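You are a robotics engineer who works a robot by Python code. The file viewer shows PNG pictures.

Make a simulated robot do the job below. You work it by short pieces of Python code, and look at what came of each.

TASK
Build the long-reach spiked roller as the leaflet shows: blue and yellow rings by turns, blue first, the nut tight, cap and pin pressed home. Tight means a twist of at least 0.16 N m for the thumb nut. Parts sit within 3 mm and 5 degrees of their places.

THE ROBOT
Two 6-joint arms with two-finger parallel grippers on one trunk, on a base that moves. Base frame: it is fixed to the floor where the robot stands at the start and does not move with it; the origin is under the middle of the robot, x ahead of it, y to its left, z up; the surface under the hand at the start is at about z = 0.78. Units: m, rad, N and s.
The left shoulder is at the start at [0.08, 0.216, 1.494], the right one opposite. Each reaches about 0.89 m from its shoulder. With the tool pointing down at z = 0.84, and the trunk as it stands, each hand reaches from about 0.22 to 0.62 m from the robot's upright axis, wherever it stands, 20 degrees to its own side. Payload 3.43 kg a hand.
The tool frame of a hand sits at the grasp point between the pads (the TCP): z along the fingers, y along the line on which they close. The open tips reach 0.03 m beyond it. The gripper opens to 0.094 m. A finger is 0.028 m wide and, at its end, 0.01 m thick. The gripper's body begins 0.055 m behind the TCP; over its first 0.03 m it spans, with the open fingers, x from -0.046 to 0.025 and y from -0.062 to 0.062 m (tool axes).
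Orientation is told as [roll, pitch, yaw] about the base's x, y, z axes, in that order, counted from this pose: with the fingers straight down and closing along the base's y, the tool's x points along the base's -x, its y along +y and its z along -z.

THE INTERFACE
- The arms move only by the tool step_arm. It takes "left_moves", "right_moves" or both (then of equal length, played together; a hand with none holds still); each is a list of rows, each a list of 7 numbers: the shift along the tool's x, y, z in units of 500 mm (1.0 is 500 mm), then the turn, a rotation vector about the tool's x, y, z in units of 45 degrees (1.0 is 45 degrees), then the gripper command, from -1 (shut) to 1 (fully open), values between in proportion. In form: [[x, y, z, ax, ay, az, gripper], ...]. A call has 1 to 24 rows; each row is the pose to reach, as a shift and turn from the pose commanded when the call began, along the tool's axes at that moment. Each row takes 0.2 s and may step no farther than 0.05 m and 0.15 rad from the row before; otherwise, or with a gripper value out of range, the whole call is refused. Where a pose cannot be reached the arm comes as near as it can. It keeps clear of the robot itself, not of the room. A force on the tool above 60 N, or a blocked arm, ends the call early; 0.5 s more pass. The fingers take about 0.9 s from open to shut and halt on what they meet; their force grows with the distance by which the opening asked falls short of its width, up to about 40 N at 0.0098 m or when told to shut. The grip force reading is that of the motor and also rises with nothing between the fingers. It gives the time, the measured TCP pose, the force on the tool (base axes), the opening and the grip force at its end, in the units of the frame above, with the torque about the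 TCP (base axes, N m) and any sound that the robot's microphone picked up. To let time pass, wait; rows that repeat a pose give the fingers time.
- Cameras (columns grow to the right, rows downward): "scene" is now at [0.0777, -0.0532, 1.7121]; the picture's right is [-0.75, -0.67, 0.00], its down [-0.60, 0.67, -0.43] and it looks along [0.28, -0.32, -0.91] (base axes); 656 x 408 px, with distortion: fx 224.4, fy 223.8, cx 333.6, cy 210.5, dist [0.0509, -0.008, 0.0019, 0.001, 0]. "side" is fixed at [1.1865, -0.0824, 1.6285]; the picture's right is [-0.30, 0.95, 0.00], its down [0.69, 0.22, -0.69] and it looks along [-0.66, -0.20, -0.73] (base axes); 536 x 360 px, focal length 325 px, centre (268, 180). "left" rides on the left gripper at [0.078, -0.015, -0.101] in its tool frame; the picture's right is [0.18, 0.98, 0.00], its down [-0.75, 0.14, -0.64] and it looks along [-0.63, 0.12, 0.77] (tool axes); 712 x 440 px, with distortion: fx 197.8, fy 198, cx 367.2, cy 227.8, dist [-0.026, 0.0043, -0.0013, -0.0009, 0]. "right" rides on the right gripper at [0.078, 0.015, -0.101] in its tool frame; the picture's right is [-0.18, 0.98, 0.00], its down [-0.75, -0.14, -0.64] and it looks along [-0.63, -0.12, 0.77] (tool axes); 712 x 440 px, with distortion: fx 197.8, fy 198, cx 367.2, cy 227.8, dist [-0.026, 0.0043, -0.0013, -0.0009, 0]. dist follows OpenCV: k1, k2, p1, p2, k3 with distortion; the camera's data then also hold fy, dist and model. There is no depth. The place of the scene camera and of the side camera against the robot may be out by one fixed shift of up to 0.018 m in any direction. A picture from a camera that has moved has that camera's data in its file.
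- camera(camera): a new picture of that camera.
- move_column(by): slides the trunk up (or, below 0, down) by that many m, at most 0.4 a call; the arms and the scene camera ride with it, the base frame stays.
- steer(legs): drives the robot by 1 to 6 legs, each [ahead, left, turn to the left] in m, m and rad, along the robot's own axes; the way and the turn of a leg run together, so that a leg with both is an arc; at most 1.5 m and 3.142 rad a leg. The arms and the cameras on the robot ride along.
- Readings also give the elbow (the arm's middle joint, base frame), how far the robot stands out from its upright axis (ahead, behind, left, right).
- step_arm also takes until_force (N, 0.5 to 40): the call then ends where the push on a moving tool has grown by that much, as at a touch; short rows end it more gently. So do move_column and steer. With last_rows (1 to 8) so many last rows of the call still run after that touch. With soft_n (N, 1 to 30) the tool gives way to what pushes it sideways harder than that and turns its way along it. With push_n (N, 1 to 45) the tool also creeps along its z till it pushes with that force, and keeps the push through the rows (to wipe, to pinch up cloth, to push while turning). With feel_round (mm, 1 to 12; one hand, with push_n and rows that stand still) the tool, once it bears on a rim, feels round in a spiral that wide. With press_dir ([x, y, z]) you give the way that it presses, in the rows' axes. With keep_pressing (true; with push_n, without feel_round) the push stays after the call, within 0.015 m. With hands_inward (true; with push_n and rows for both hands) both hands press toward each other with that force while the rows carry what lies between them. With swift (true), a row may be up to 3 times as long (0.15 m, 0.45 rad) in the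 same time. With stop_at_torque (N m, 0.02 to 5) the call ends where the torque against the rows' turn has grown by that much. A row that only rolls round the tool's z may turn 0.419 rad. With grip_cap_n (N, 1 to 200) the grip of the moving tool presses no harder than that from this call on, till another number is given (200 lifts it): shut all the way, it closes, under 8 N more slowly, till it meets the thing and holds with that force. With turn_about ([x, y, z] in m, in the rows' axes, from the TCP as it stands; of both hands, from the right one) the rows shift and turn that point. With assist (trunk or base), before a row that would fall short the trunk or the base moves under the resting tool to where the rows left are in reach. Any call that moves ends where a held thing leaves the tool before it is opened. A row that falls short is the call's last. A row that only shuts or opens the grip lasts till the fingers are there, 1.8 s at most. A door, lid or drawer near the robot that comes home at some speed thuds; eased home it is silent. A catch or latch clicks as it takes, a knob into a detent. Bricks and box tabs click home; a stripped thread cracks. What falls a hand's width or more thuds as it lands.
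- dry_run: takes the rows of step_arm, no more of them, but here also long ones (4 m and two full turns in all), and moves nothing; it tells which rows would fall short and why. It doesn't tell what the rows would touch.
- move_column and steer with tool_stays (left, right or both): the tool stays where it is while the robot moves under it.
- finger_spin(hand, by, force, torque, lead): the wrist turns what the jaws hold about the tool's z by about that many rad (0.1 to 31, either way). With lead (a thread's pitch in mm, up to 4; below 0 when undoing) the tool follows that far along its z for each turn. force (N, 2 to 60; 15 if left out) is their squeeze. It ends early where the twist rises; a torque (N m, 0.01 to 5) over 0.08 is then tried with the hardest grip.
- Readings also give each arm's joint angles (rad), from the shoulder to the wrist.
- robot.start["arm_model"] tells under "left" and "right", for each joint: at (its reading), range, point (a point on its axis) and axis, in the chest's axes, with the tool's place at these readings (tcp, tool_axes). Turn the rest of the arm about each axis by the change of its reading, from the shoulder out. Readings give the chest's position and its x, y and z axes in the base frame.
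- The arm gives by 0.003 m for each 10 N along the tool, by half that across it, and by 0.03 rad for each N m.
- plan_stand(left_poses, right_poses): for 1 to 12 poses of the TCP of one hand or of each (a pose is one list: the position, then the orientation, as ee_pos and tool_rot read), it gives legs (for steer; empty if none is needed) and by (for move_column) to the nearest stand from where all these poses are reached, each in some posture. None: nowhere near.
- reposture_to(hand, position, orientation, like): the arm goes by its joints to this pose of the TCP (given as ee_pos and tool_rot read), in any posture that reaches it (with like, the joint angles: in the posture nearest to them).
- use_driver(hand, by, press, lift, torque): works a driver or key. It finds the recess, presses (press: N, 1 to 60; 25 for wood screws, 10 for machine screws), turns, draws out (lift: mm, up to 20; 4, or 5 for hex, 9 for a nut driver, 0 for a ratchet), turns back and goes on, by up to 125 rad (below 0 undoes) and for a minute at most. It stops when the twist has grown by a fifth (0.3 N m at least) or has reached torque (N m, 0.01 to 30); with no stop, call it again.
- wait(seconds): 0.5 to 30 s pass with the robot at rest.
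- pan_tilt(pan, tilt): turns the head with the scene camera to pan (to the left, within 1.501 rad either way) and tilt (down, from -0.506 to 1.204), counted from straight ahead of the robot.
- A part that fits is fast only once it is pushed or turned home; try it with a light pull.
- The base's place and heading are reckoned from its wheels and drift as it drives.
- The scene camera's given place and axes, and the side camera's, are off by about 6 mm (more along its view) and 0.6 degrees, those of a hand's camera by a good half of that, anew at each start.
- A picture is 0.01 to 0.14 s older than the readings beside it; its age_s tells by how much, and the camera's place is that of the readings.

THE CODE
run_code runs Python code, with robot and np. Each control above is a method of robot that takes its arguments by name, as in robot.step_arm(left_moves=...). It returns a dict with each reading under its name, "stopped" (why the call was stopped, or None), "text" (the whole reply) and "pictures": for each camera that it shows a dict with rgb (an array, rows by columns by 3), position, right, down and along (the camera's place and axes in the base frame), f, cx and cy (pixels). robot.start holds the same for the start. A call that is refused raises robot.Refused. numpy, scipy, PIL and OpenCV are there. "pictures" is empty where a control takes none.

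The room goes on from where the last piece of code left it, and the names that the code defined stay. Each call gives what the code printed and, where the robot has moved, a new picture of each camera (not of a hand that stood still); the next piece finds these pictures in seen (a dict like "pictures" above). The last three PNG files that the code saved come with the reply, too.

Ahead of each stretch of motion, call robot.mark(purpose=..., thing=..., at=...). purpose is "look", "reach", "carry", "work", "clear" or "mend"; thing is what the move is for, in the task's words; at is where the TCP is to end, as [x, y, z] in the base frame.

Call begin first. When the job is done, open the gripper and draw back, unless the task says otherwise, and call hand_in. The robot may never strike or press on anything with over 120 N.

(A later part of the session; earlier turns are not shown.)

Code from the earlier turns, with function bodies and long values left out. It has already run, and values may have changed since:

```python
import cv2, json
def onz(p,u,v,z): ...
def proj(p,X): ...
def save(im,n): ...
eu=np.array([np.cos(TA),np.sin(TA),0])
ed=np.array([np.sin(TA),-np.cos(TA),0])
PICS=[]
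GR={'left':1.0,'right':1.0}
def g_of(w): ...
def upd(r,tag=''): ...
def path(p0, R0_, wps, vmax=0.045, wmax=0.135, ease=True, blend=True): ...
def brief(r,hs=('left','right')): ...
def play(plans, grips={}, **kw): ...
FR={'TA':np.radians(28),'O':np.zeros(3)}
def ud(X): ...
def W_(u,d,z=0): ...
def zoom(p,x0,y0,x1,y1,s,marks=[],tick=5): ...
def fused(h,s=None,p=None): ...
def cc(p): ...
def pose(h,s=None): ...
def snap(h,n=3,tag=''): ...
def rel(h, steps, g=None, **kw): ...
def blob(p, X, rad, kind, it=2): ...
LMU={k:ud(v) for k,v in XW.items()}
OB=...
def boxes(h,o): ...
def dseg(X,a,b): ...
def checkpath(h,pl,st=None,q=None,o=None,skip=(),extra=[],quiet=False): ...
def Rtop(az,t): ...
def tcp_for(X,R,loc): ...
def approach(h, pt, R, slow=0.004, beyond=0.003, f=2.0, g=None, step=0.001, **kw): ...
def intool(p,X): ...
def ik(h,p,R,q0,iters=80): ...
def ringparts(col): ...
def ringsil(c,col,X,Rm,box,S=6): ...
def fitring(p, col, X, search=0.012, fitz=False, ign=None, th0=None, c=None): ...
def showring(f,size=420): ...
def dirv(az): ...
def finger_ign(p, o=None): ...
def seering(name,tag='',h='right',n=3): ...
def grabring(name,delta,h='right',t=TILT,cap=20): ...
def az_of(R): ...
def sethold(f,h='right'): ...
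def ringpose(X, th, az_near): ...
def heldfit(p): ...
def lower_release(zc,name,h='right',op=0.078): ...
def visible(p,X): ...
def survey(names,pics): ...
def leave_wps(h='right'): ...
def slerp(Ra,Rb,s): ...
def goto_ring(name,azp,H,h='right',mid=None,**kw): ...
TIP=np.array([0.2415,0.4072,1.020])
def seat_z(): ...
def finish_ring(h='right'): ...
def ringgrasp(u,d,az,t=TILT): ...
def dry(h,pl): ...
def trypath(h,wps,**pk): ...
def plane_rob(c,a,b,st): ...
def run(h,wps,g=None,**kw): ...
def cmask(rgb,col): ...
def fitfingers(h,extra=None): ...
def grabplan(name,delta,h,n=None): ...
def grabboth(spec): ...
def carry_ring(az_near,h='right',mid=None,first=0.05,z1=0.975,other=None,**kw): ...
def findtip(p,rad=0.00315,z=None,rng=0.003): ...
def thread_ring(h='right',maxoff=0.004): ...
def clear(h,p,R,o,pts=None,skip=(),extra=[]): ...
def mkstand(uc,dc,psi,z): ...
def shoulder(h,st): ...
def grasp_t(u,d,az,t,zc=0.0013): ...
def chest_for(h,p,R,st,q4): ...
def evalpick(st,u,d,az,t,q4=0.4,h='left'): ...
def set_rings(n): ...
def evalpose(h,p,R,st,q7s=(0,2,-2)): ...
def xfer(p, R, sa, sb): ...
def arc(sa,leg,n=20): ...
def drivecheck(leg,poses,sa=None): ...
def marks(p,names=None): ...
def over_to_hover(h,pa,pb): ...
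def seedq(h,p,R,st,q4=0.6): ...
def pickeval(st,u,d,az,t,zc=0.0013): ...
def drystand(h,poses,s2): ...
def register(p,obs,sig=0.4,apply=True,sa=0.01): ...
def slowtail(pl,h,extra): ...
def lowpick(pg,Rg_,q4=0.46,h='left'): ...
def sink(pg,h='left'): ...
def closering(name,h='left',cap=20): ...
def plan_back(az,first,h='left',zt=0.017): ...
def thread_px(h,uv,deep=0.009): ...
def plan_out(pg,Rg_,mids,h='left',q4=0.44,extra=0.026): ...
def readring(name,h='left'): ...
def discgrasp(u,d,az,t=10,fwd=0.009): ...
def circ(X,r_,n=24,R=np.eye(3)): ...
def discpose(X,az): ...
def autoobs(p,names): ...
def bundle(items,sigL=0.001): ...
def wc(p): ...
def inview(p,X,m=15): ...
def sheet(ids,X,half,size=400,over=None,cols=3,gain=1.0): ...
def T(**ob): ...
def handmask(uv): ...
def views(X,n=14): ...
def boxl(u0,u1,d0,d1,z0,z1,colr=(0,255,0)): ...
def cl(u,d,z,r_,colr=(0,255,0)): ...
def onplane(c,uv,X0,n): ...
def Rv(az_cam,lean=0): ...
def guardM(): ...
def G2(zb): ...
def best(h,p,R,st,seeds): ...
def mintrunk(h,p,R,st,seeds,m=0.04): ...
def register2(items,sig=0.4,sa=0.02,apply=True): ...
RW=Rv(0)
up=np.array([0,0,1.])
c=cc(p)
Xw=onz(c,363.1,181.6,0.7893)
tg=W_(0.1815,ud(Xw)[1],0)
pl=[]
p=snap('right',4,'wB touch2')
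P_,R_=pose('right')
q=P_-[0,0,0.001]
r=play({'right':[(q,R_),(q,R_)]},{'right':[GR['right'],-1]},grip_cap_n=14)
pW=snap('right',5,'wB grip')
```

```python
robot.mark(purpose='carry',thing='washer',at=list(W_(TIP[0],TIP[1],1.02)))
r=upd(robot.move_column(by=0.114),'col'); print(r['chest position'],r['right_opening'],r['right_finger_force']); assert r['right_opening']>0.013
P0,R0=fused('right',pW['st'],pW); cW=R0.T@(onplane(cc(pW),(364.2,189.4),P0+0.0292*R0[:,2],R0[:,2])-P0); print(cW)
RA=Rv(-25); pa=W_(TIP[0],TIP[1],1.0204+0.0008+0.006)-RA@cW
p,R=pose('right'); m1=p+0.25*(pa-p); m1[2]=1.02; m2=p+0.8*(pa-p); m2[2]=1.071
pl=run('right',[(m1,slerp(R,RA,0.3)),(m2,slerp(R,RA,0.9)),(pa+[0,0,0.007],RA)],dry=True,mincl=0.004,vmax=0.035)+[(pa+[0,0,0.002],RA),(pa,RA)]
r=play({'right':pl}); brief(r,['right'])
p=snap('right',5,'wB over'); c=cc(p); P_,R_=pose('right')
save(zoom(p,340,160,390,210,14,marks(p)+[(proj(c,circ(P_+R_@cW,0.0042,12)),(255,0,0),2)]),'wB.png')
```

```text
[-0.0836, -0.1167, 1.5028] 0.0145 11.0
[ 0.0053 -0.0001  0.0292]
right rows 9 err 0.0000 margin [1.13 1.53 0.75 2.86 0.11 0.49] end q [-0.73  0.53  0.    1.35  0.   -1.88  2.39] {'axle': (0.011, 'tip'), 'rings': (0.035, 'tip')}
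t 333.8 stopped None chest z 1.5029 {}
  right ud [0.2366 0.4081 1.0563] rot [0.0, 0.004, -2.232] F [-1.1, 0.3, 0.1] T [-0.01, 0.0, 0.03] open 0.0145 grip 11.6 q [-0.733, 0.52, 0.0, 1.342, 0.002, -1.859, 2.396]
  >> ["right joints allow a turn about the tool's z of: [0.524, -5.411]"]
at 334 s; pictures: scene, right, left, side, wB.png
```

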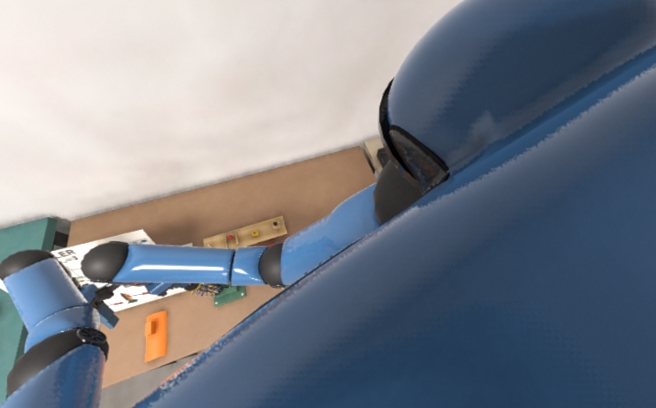

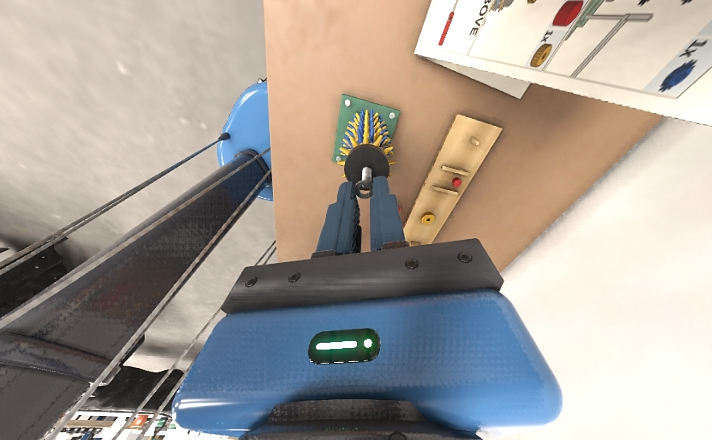

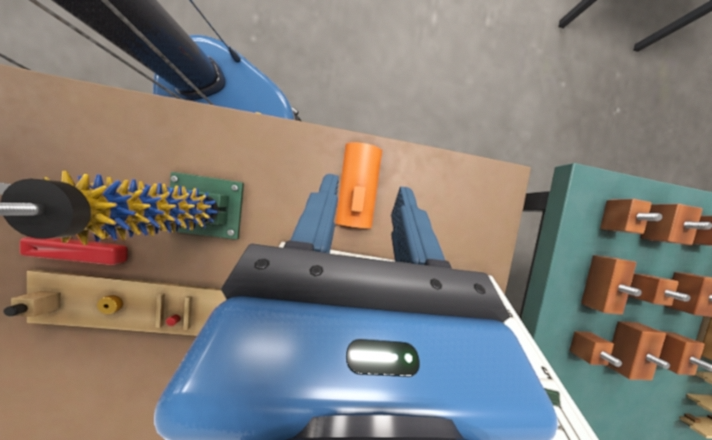

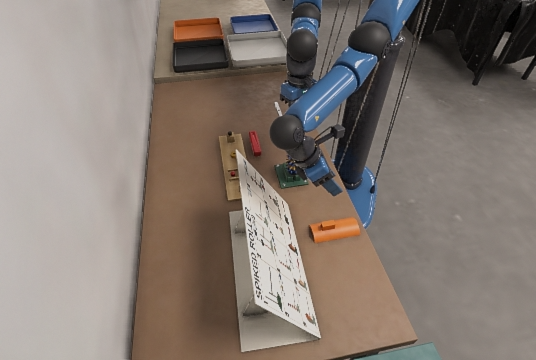

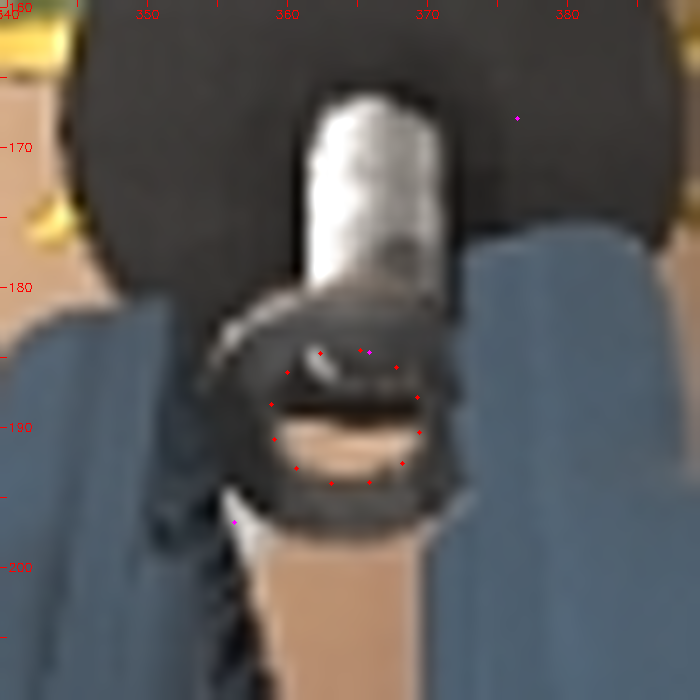

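```python
X=onz(c,366.0,184.4,1.0204); D=P_+R_@cW; off=X-D; print(ud(X),(ud(FR['O']+off)*1000).round(2))
zs=[D[2]-0.002,1.0228,1.0216,1.0204,1.0192,1.018,1.015,1.010,1.004,0.999,0.9965,0.995,0.9937,0.9922,0.991,0.990,0.989]
r=rel('right',[off*[1,1,0]+[0,0,z-D[2]] for z in zs],until_force=2.5,soft_n=1.2)
P_,R_=pose('right'); print(r['stopped'],ud(P_+R_@cW),r['right_wrist_force'],r['right_torque'],r['right_opening'])
p=snap('right',5,'wB down'); c=cc(p); P_,R_=pose('right')
save(zoom(p,340,170,390,220,14,marks(p)+[(proj(c,circ(P_+R_@cW,0.0042,12)),(255,0,0),2)]),'wB.png')
```

```text
[0.2419 0.4073 1.0204] [ 0.85  1.17 -7.29]
stopped in row 17 (right hand): the force on the tool changed by as much as was asked; the commanded pose now lies on the row's line, as far along as the tool got [0.2417 0.4075 0.9923] [-0.7, -0.7, 1.0] [0.03, 0.04, 0.01] 0.0145
at 338 s; pictures: scene, right, side, wB.png
```

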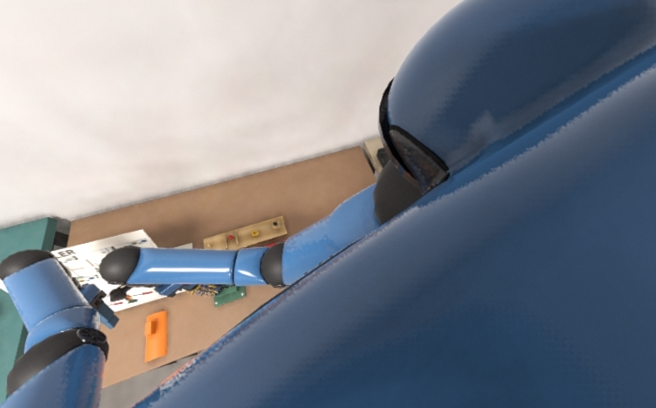

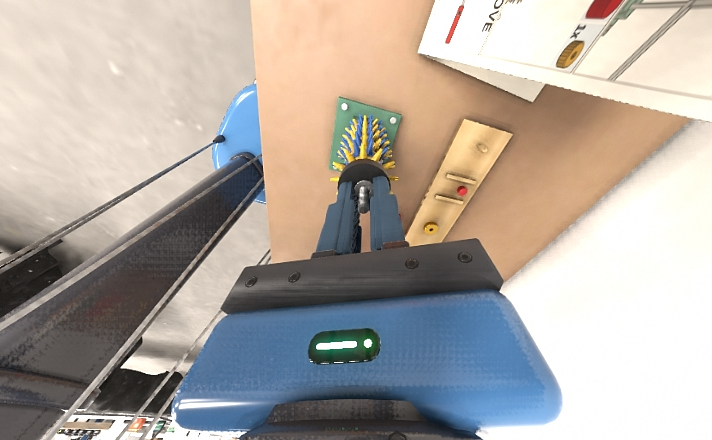

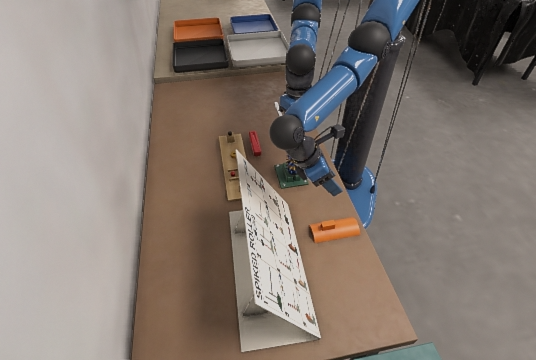

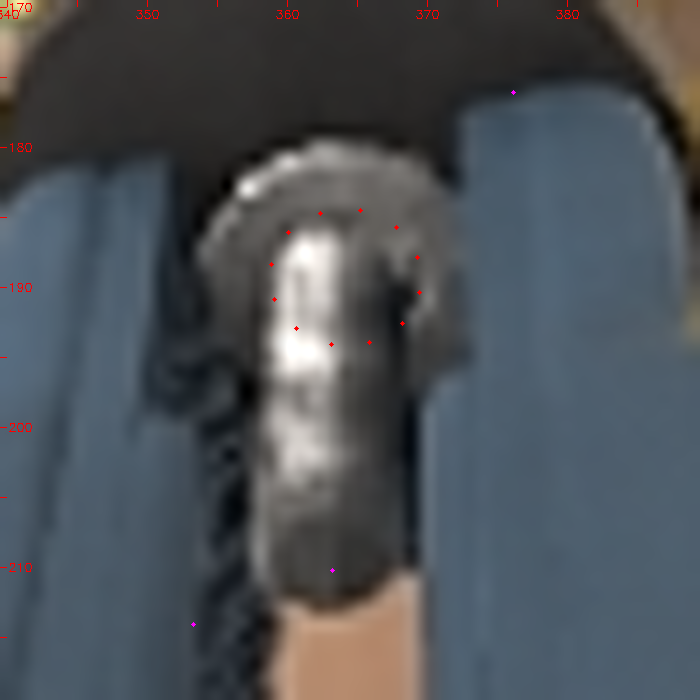

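```python
pl3=snap('left',8,'wB side'); c=cc(pl3)
ov=[(proj(c,circ(W_(TIP[0],TIP[1],0.9897),0.021)),(0,255,0),1),(proj(c,circ(W_(TIP[0],TIP[1],0.9905),0.008,16)),(255,0,0),1)]
im=zoom(pl3,0,165,100,250,11,ov); save(np.clip(im*1.4,0,255).astype(np.uint8),'wB.png')
```

```text
at 338 s; pictures: wB.png
```

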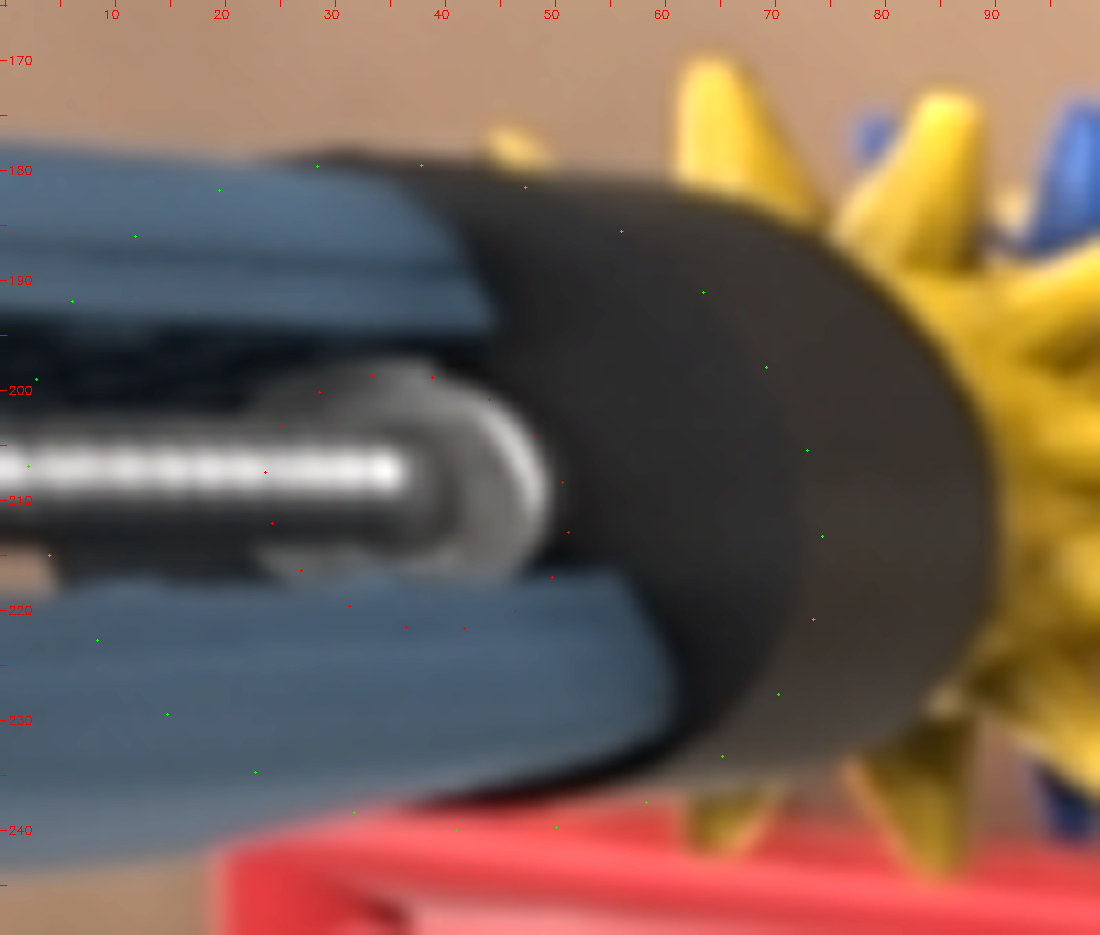

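```python
robot.mark(purpose='clear',thing='washer',at=list(pose('right')[0]+[0,0,0.04]))
r=rel('right',[[0,0,0]],g=g_of(0.046)); print(r['right_opening'],r.get('heard'))
pl3=snap('left',10,'wB seated side'); c=cc(pl3); pr3=snap('right',8,'wB released')
ov=[(proj(c,circ(W_(TIP[0],TIP[1],0.9897),0.021)),(0,255,0),1),(proj(c,circ(W_(TIP[0],TIP[1],0.9905),0.008,16)),(255,0,0),1)]
save(np.hstack([zoom(pl3,0,175,80,245,10,ov),zoom(pr3,340,170,390,220,14)]),'wB.png')
import matplotlib
xs=np.arange(0,40); prof=pl3['rgb'][205:210,0:40].astype(float).mean((0,2)); print(prof.round())
print([ (z,proj(c,W_(TIP[0]+0.004,TIP[1],z))[0].round(1).tolist()) for z in (0.991,0.995,1.0,1.005,1.01)])
```

```text
0.0462 None
Traceback (most recent call last):
  File "code161", line 6, in <module>
    import matplotlib
ModuleNotFoundError: No module named 'matplotlib'
at 339 s; pictures: scene, right, side, wB.png
```

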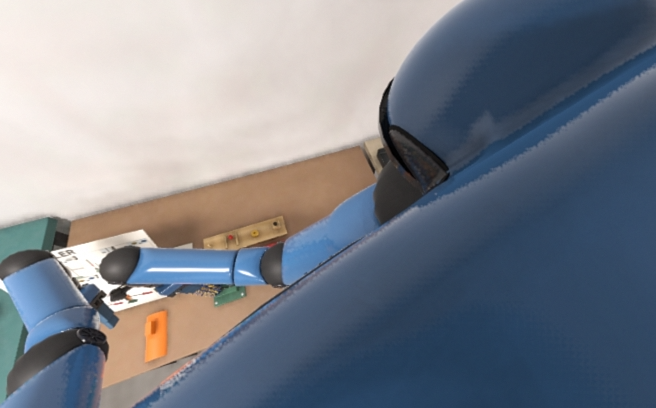

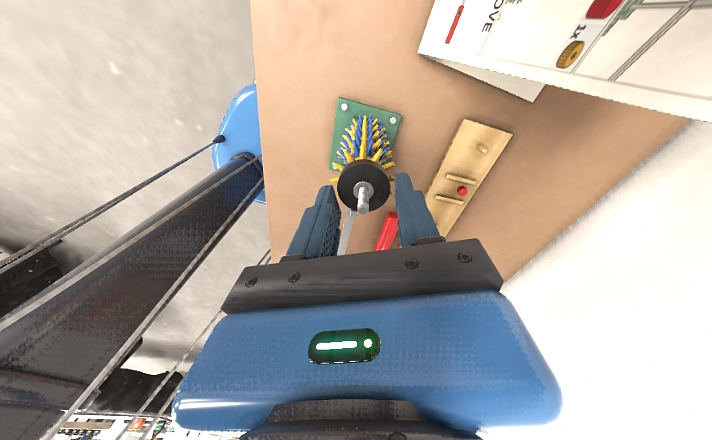

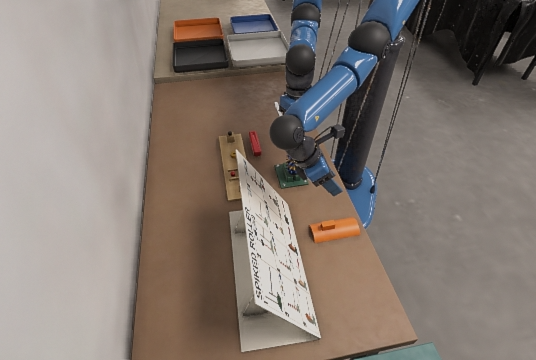

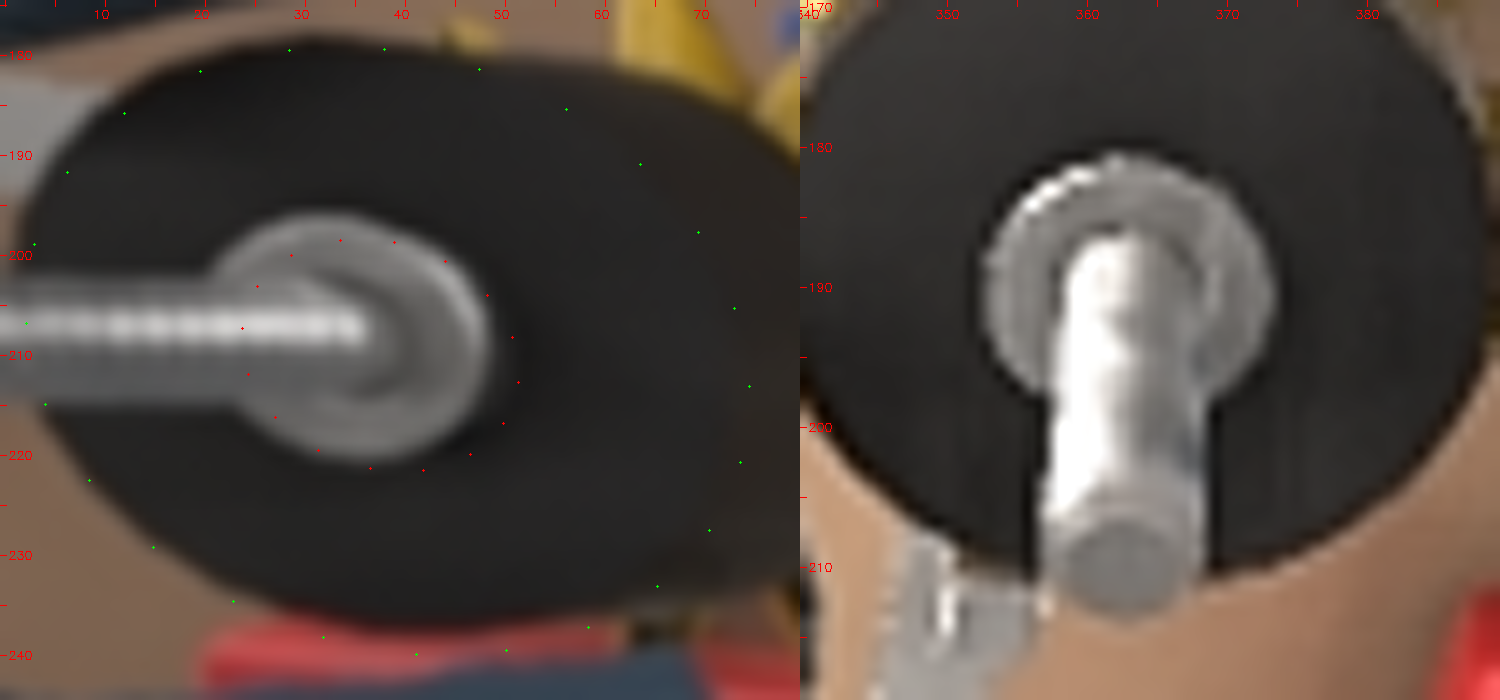

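```python
zs=np.arange(0.9925,1.0095,0.0001)
for q in (pl3,[x for x in PICS if x['tag']=='wB side'][-1]):
    c=cc(q); Xs=np.array([W_(TIP[0]+0.004,TIP[1]-0.0012,z) for z in zs]); uv=proj(c,Xs); ok=uv[:,0]>0.5
    v=cv2.remap(q['rgb'].astype(np.float32).mean(2),uv[None,:,0].astype(np.float32),np.full((1,len(zs)),207.2,np.float32),cv2.INTER_CUBIC)[0][ok]; z=zs[ok]
    v=v-np.polyval(np.polyfit(z-1,v,4),z-1); w=np.hanning(len(v))
    ps=np.arange(0.0009,0.0042,0.00005); A=[abs((v*w*np.exp(2j*np.pi*z/p_)).sum())/w.sum() for p_ in ps]
    print('px per mm',abs(np.diff(uv[ok,0]).mean())*10,[(round(ps[i]*1000,2),round(float(A[i]),2)) for i in range(1,len(ps)-1) if A[i]>A[i-1] and A[i]>A[i+1]])
```

```text
px per mm 2.686469904276989 [(np.float64(1.25), 2.43), (np.float64(1.45), 1.43), (np.float64(1.75), 1.12), (np.float64(2.6), 0.71), (np.float64(3.85), 1.76)]
px per mm 2.685780305708861 [(np.float64(1.25), 1.5), (np.float64(1.5), 1.51), (np.float64(1.8), 0.79), (np.float64(2.65), 1.26)]
at 339 s; pictures: none, as the robot has not moved
```

```python
RN=Rv(-90); gn=W_(0.0815,0.5945,0.8195); p,R=pose('right')
w1=p.copy(); w1[2]=1.062; w2=p+0.2*(gn-p); w2[2]=1.058; w3=p+0.9*(gn-p); w3[2]=0.94
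pl=run('right',[(w1,slerp(R,RN,0.08)),(w2,slerp(R,RN,0.3)),(w3,slerp(R,RN,0.9)),(gn+[0,0,0.06],RN)],dry=True,mincl=0.008,vmax=0.04)+[(gn+[0,0,0.052],RN),(gn+[0,0,0.048],RN)]
robot.mark(purpose='reach',thing='thumb nut',at=list(gn))
r=play({'right':pl}); assert not r['stopped']
r=upd(robot.move_column(by=-0.027),'col'); brief(r,['right'])
p=snap('right',5,'nut hover'); c=cc(p); uv=blob(p,W_(*LMU['nut']),0.008,'dark',it=3); Xn=onz(c,*uv,0.7986); print(uv,ud(Xn))
save(zoom(p,330,150,400,220,10,[(proj(c,circ(Xn,0.0142)),(255,0,0),2),(proj(c,circ(Xn,0.0042,12)),(255,0,0),1)]),'nut.png')
```

```text
right rows 12 err 0.0000 margin [1.14 1.54 0.86 2.86 0.12 0.62] end q [-0.26  0.45  0.    0.89  0.   -1.34  0.79] {'axle': (0.019, 'tip'), 'tube': (0.027, 'tip'), 'rings': (0.011, 'tip'), 'disc': (0.014, 'tip')}
t 342.8 stopped None chest z 1.4766 {}
  right ud [0.0819 0.5945 0.8418] rot [0.001, 0.0, -1.099] F [-0.4, -0.4, 0.6] T [0.02, -0.03, -0.02] open 0.0462 grip 0.0 q [-0.26, 0.473, 0.0, 0.812, 0.0, -1.285, 0.789]
[365.2819 187.2032] [0.0812 0.5955 0.7986]
at 343 s; pictures: scene, right, left, side, nut.png
```

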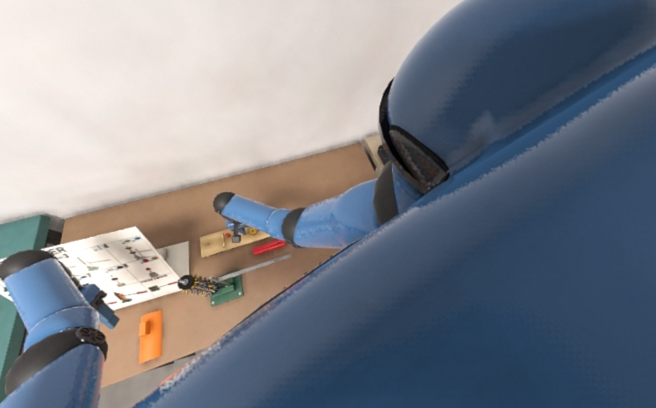

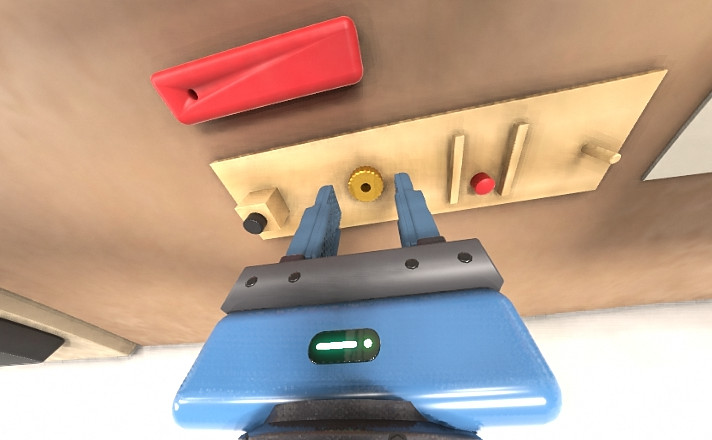

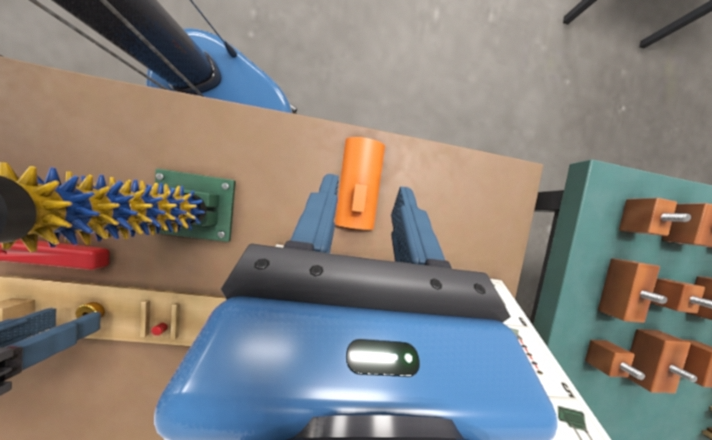

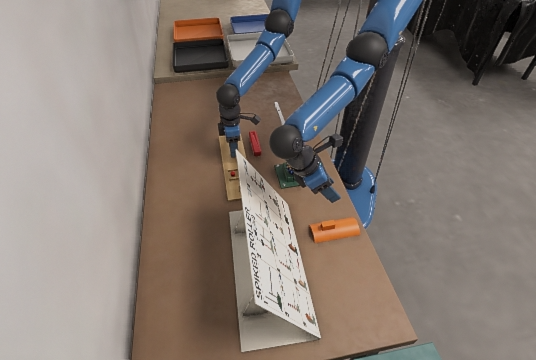

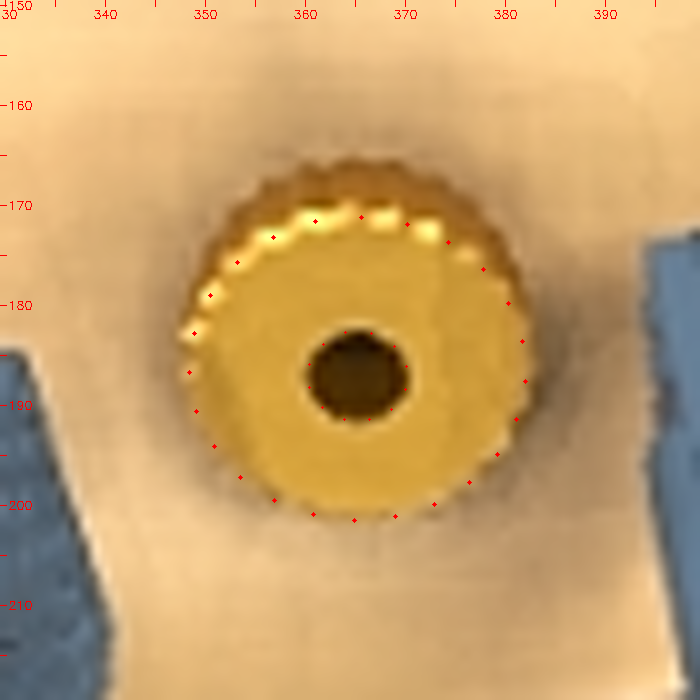

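```python
P_,R_=pose('right'); tg=Xn-0.001*dirv(45); pl=[]
for z,s in ((0.837,0.7),(0.832,1),(0.827,1),(0.8235,1),(0.821,1),(0.8198,1),(0.8195,1)):
    q=P_+(tg-P_)*s; q[2]=z; pl.append((q,slerp(R_,RN,s)))
r=play({'right':pl},until_force=3); P_,R_=pose('right'); print(r['stopped'],ud(P_),ud(Xn))
assert 0.8178<P_[2]<0.8215 and np.linalg.norm((P_-Xn)[:2])<0.003
r=rel('right',[[0,0,0]],g=-1,grip_cap_n=25); brief(r,['right'])
pN=snap('right',5,'nut grip'); c=cc(pN); uv=blob(pN,Xn,0.008,'dark',it=3); Xn2=onz(c,*uv,0.7986); cN=intool(pN,Xn2); print(uv,ud(Xn2),cN)
save(zoom(pN,330,165,400,235,10,[(proj(c,circ(Xn2,0.0142)),(255,0,0),2),(proj(c,circ(Xn2,0.0042,12)),(255,0,0),1)]),'nut.png')
```

```text
None [0.0802 0.5945 0.8194] [0.0812 0.5955 0.7986]
t 345.8 stopped None chest z 1.4766 {}
  right ud [0.08   0.5946 0.8189] rot [0.0, 0.001, -1.088] F [0.7, 0.1, -0.2] T [0.02, -0.02, 0.03] open 0.0285 grip 21.9 q [-0.258, 0.524, 0.0, 0.648, 0.0, -1.171, 0.777]
  >> ["right joints allow a turn about the tool's z of: [2.094, -3.665]"]
[365.3596 201.2531] [0.0798 0.5956 0.7986] [ 0.0001 -0.0001  0.0203]
at 346 s; pictures: scene, right, side, nut.png
```

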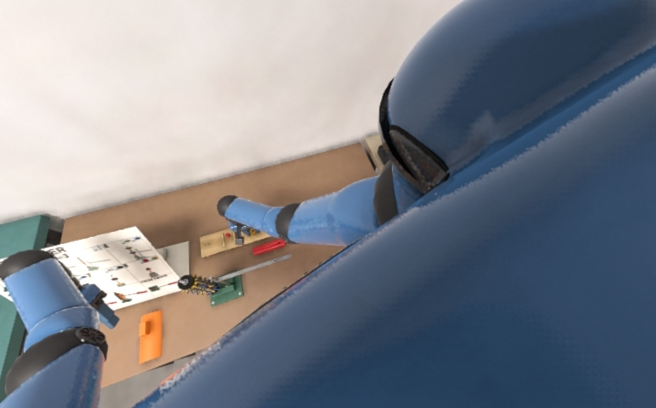

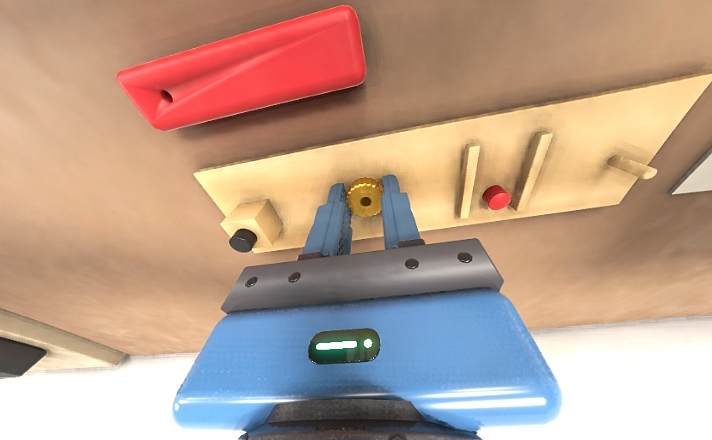

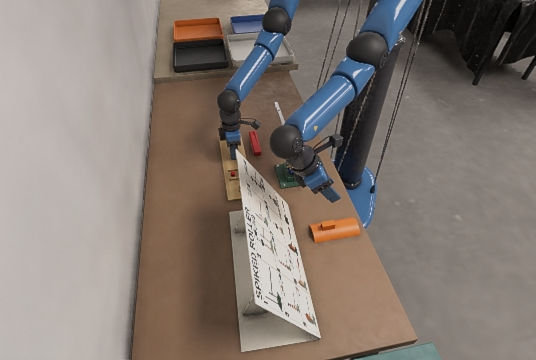

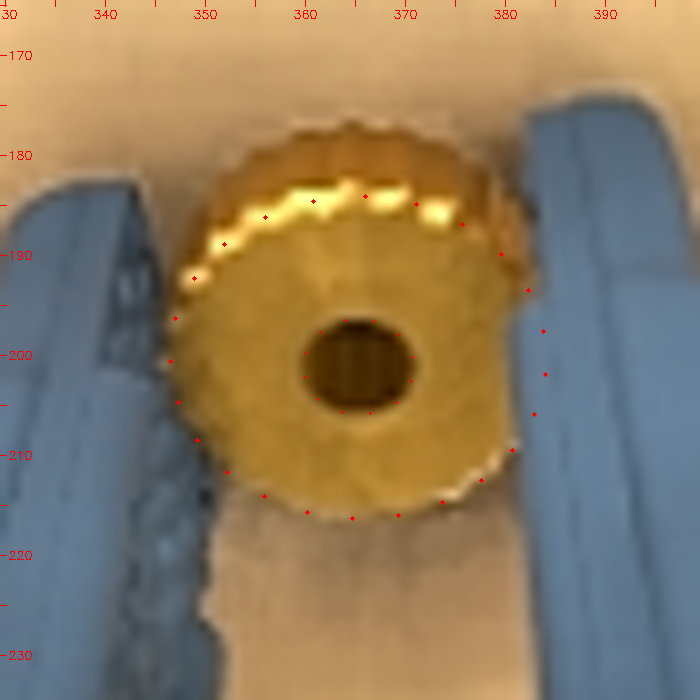

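```python
RA=Rv(150); pa=W_(0.2418,0.4073,1.0204+0.0317+0.005); p,R=pose('right')
m1=p+0.15*(pa-p); m1[2]=0.95; m2=p+0.62*(pa-p); m2[2]=1.055; m3=p+0.88*(pa-p); m3[2]=1.068
pre=[(p+[0,0,0.008],R)]
wp=[(p+[0,0,0.04],slerp(R,RA,0.03)),(m1,slerp(R,RA,0.3)),(m2,slerp(R,RA,0.72)),(m3,slerp(R,RA,0.93)),(pa+[0,0,0.006],RA)]
run('right',wp,dry=True,mincl=0.004,vmax=0.04)
pl=pre+path(*pre[-1],wp,vmax=0.04,wmax=0.142)+[(pa+[0,0,0.002],RA),(pa,RA)]; print(len(pl),dry('right',pl)); assert len(pl)<=24
robot.mark(purpose='carry',thing='thumb nut',at=list(pa-[0,0,0.01]))
r=play({'right':pl}); brief(r,['right'])
p=snap('right',6,'nut over'); c=cc(p); P_,R_=pose('right')
ov=[(proj(c,circ(W_(0.2418,0.4073,0.9902),0.021,36)),(0,255,0),1),(proj(c,circ(W_(0.2418,0.4073,0.9918),0.008,16)),(255,0,0),1),(proj(c,circ(P_+R_@cN,0.0042,12)),(255,0,0),1)]
save(zoom(p,325,135,405,225,10,marks(p)+ov),'nut.png')
```

```text
right rows 18 err 0.0000 margin [1.13 1.53 0.72 2.86 0.02 2.17] end q [-0.74  0.56  0.    1.38  0.   -1.94 -0.83] {'axle': (0.015, 'tip'), 'rings': (0.036, 'tip'), 'nut': (0.002, 'tip')}
Traceback (most recent call last):
  File "code165", line 5, in <module>
    run('right',wp,dry=True,mincl=0.004,vmax=0.04)
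    ~~~^^^^^^^^^^^^^^^^^^^^^^^^^^^^^^^^^^^^^^^^^^^
  File "code67", line 5, in run
    pl=_run0(h,wps,dry=True,**pk); t=dry(h,pl)
  File "code47", line 15, in run
    assert em<0.002 and min(v[0] for v in cl.values())>=mincl,'path not ok'
           ^^^^^^^^^^^^^^^^^^^^^^^^^^^^^^^^^^^^^^^^^^^^^^^^^^
AssertionError: path not ok
at 346 s; pictures: none, as the robot has not moved
```

```python
OB.pop('nut'); o_=0.012*dirv(30)
m2=p+0.62*(pa-p)+o_; m2[2]=1.043; m3=p+0.88*(pa-p)+0.4*o_; m3[2]=1.066
wp=[(p+[0,0,0.04],slerp(R,RA,0.03)),(m1,slerp(R,RA,0.3)),(m2,slerp(R,RA,0.72)),(m3,slerp(R,RA,0.93)),(pa+[0,0,0.006],RA)]
run('right',wp,dry=True,mincl=0.004,vmax=0.04)
pl=pre+path(*pre[-1],wp,vmax=0.04,wmax=0.142)+[(pa+[0,0,0.002],RA),(pa,RA)]; t=dry('right',pl); print(len(pl),t); assert len(pl)<=24 and 'every row' in t
robot.mark(purpose='carry',thing='thumb nut',at=list(pa-[0,0,0.01]))
r=play({'right':pl}); brief(r,['right'])
p=snap('right',6,'nut over'); c=cc(p); P_,R_=pose('right')
ov=[(proj(c,circ(W_(0.2418,0.4073,0.9902),0.021,36)),(0,255,0),1),(proj(c,circ(W_(0.2418,0.4073,0.9918),0.008,16)),(255,0,0),1),(proj(c,circ(P_+R_@cN,0.0042,12)),(255,0,0),1)]
save(zoom(p,325,135,405,225,10,marks(p)+ov),'nut.png')
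```

```text
right rows 18 err 0.0000 margin [1.13 1.53 0.72 2.86 0.05 2.17] end q [-0.74  0.56  0.    1.38  0.   -1.94 -0.83] {'axle': (0.013, 'tip'), 'rings': (0.036, 'tip')}
20 every row is in reach
t 350.2 stopped None chest z 1.4766 {}
  right ud [0.2425 0.4043 1.0568] rot [0.005, 0.001, 0.992] F [-0.3, -1.2, 0.2] T [0.01, 0.0, -0.01] open 0.0285 grip 22.4 q [-0.742, 0.559, 0.0, 1.356, 0.003, -1.918, -0.819]
  >> ["right joints allow a turn about the tool's z of: [2.094, -2.094]"]
at 350 s; pictures: scene, right, side, nut.png
```

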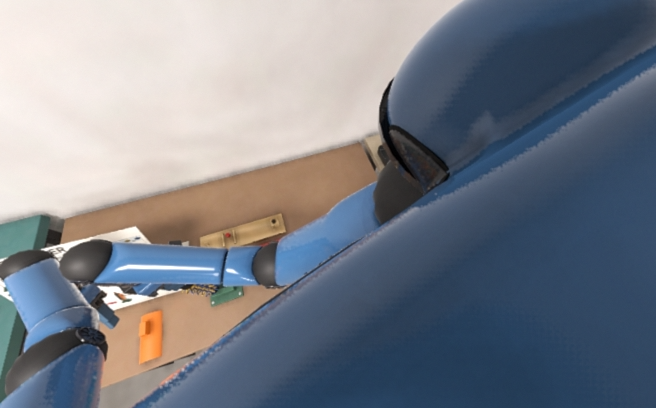

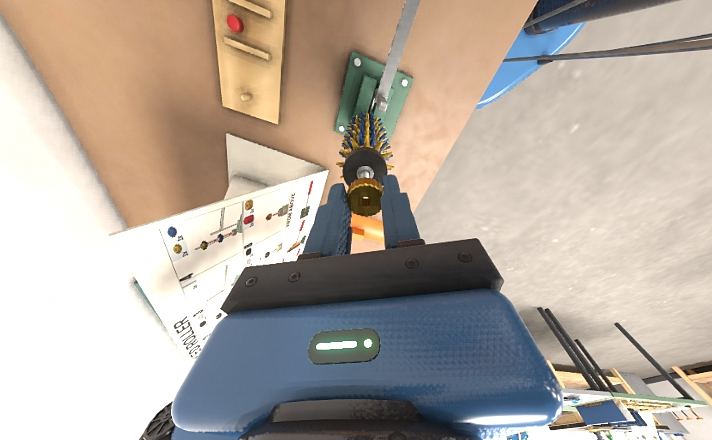

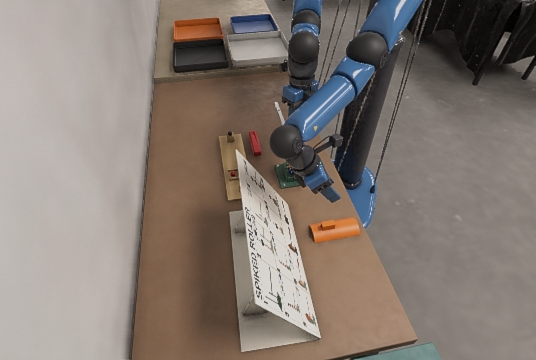

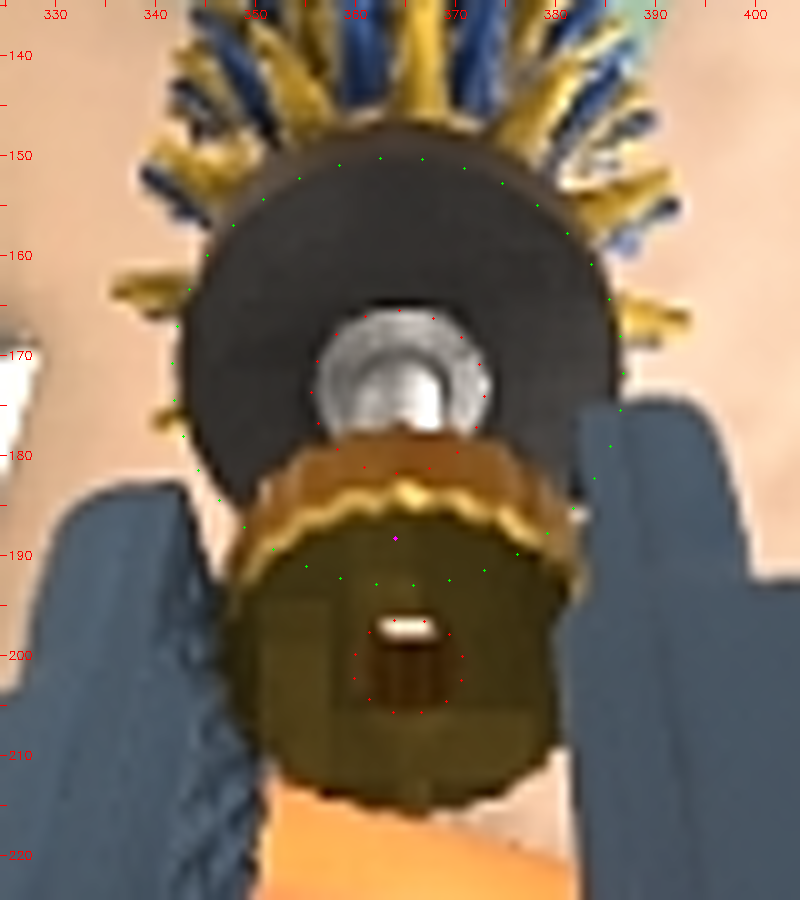

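```python
X=onz(c,364.85,173.1,0.9918); D=P_+R_@(cN+[0,0,0.0114]); off=X-D; print(ud(X),ud(D),(ud(FR['O']+off)*1000).round(2),'axis',ud(FR['O']+R_[:,2]))
lev=np.cross(R_[:,2],[0,0,-1.]); o2=off*[1,1,0]+np.cross(lev,P_-D)
zs=[D[2]-0.001,1.023,1.0215,1.0203,1.0191,1.0179,1.0167,1.0155,1.0143,1.0131,1.012,1.011,1.010,1.009]
r=rel('right',[list(o2+[0,0,z-D[2]])+list(lev) for z in zs],until_force=3,soft_n=1.5)
P_,R_=pose('right'); print(r['stopped'],'nut bottom',ud(P_+R_@(cN+[0,0,0.0114])),r['right_wrist_force'],r['right_torque'])
p=snap('right',6,'nut on'); c=cc(p); P_,R_=pose('right')
ov=[(proj(c,circ(P_*[1,1,0]+[0,0,0.9902],0.021,36)),(0,255,0),1),(proj(c,circ(P_*[1,1,0]+[0,0,0.9918],0.008,16)),(255,0,0),1),(proj(c,circ(P_+R_@cN,0.0042,12)),(255,0,0),1)]
save(zoom(p,325,135,405,225,10,ov),'nut.png')
```

```text
[0.2408 0.4071 0.9918] [0.2429 0.4056 1.0251] [ -2.1    1.53 -33.32] axis [-0.0032 -0.0031 -1.    ]
None nut bottom [0.2411 0.4069 1.0087] [-0.4, 0.8, -0.2] [-0.04, 0.01, 0.01]
at 353 s; pictures: scene, right, side, nut.png
```

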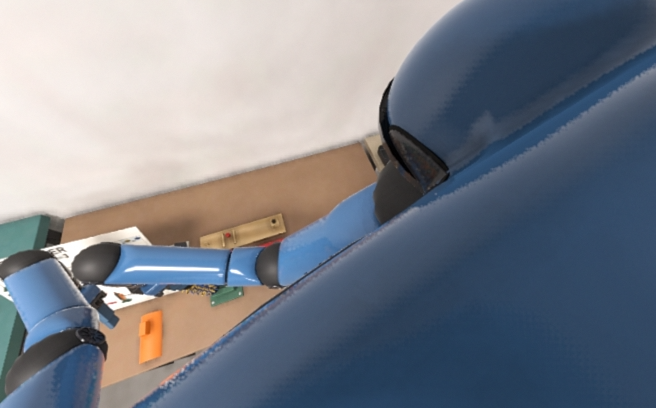

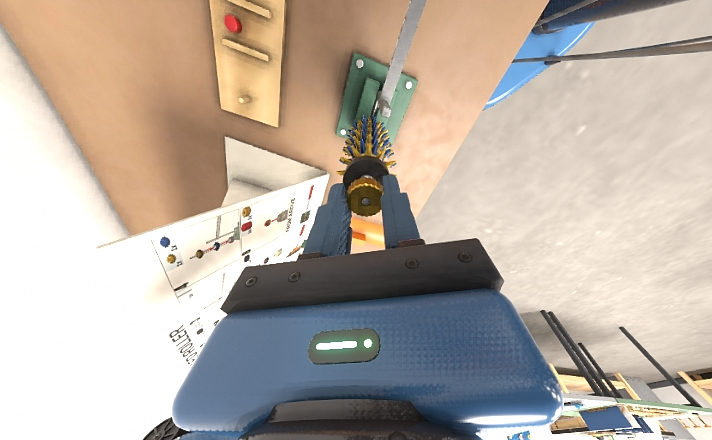

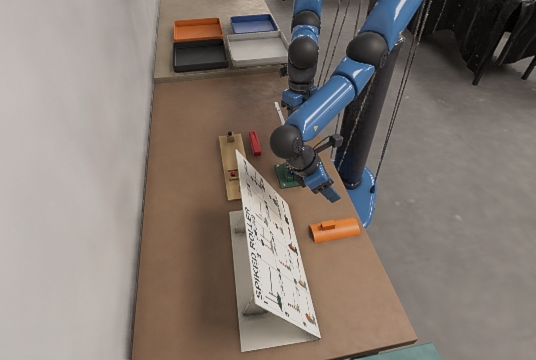

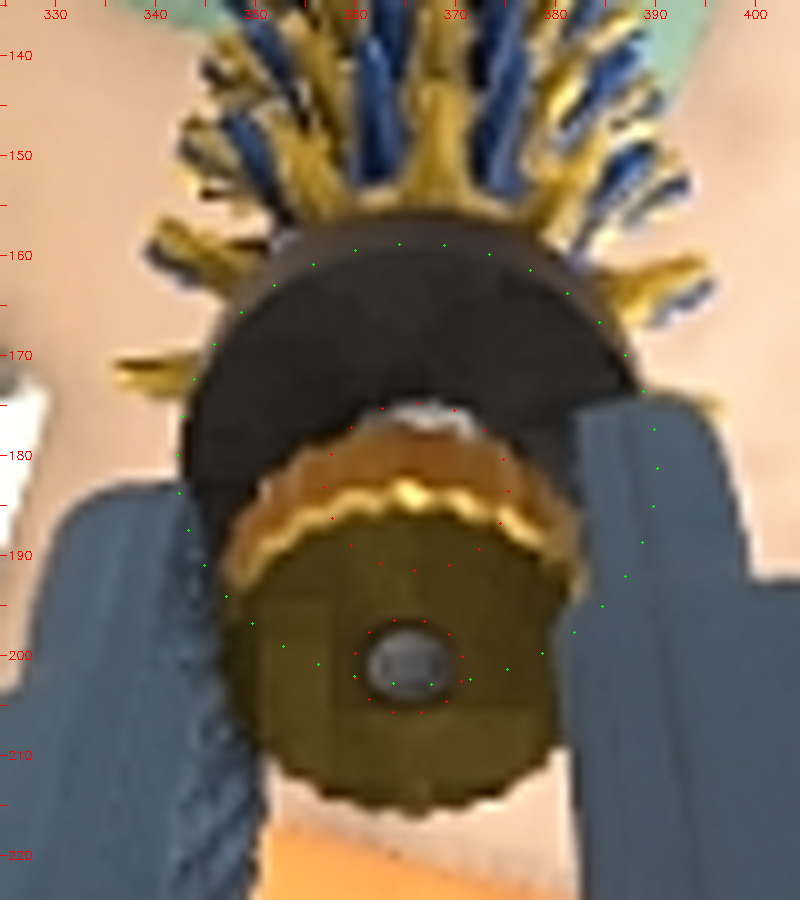

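```python
zb=(P_+R_@(cN+[0,0,0.0114]))[2]
zs=np.r_[np.arange(zb-0.0015,0.9975,-0.0015),np.arange(0.9965,0.9905,-0.001)]
r=rel('right',[[0,0,z-zb] for z in zs],until_force=3,soft_n=1.5)
P_,R_=pose('right'); print(r['stopped'],'nut bottom',ud(P_+R_@(cN+[0,0,0.0114])),r['right_wrist_force'],r['right_torque'],r.get('heard'),r["right joints allow a turn about the tool's z of"])
p=snap('right',6,'nut on2'); pl4=snap('left',6,'nut side')
save(np.hstack([zoom(p,325,150,405,230,8),zoom(pl4,0,170,80,250,8)]),'nut.png')
```

```text
stopped in row 8 (right hand): the force on the tool changed by as much as was asked; the commanded pose now lies on the row's line, as far along as the tool got nut bottom [0.2417 0.4073 0.9986] [0.9, 0.5, -2.1] [0.04, -0.03, -0.01] None [3.84, -2.094]
at 355 s; pictures: scene, right, side, nut.png
```

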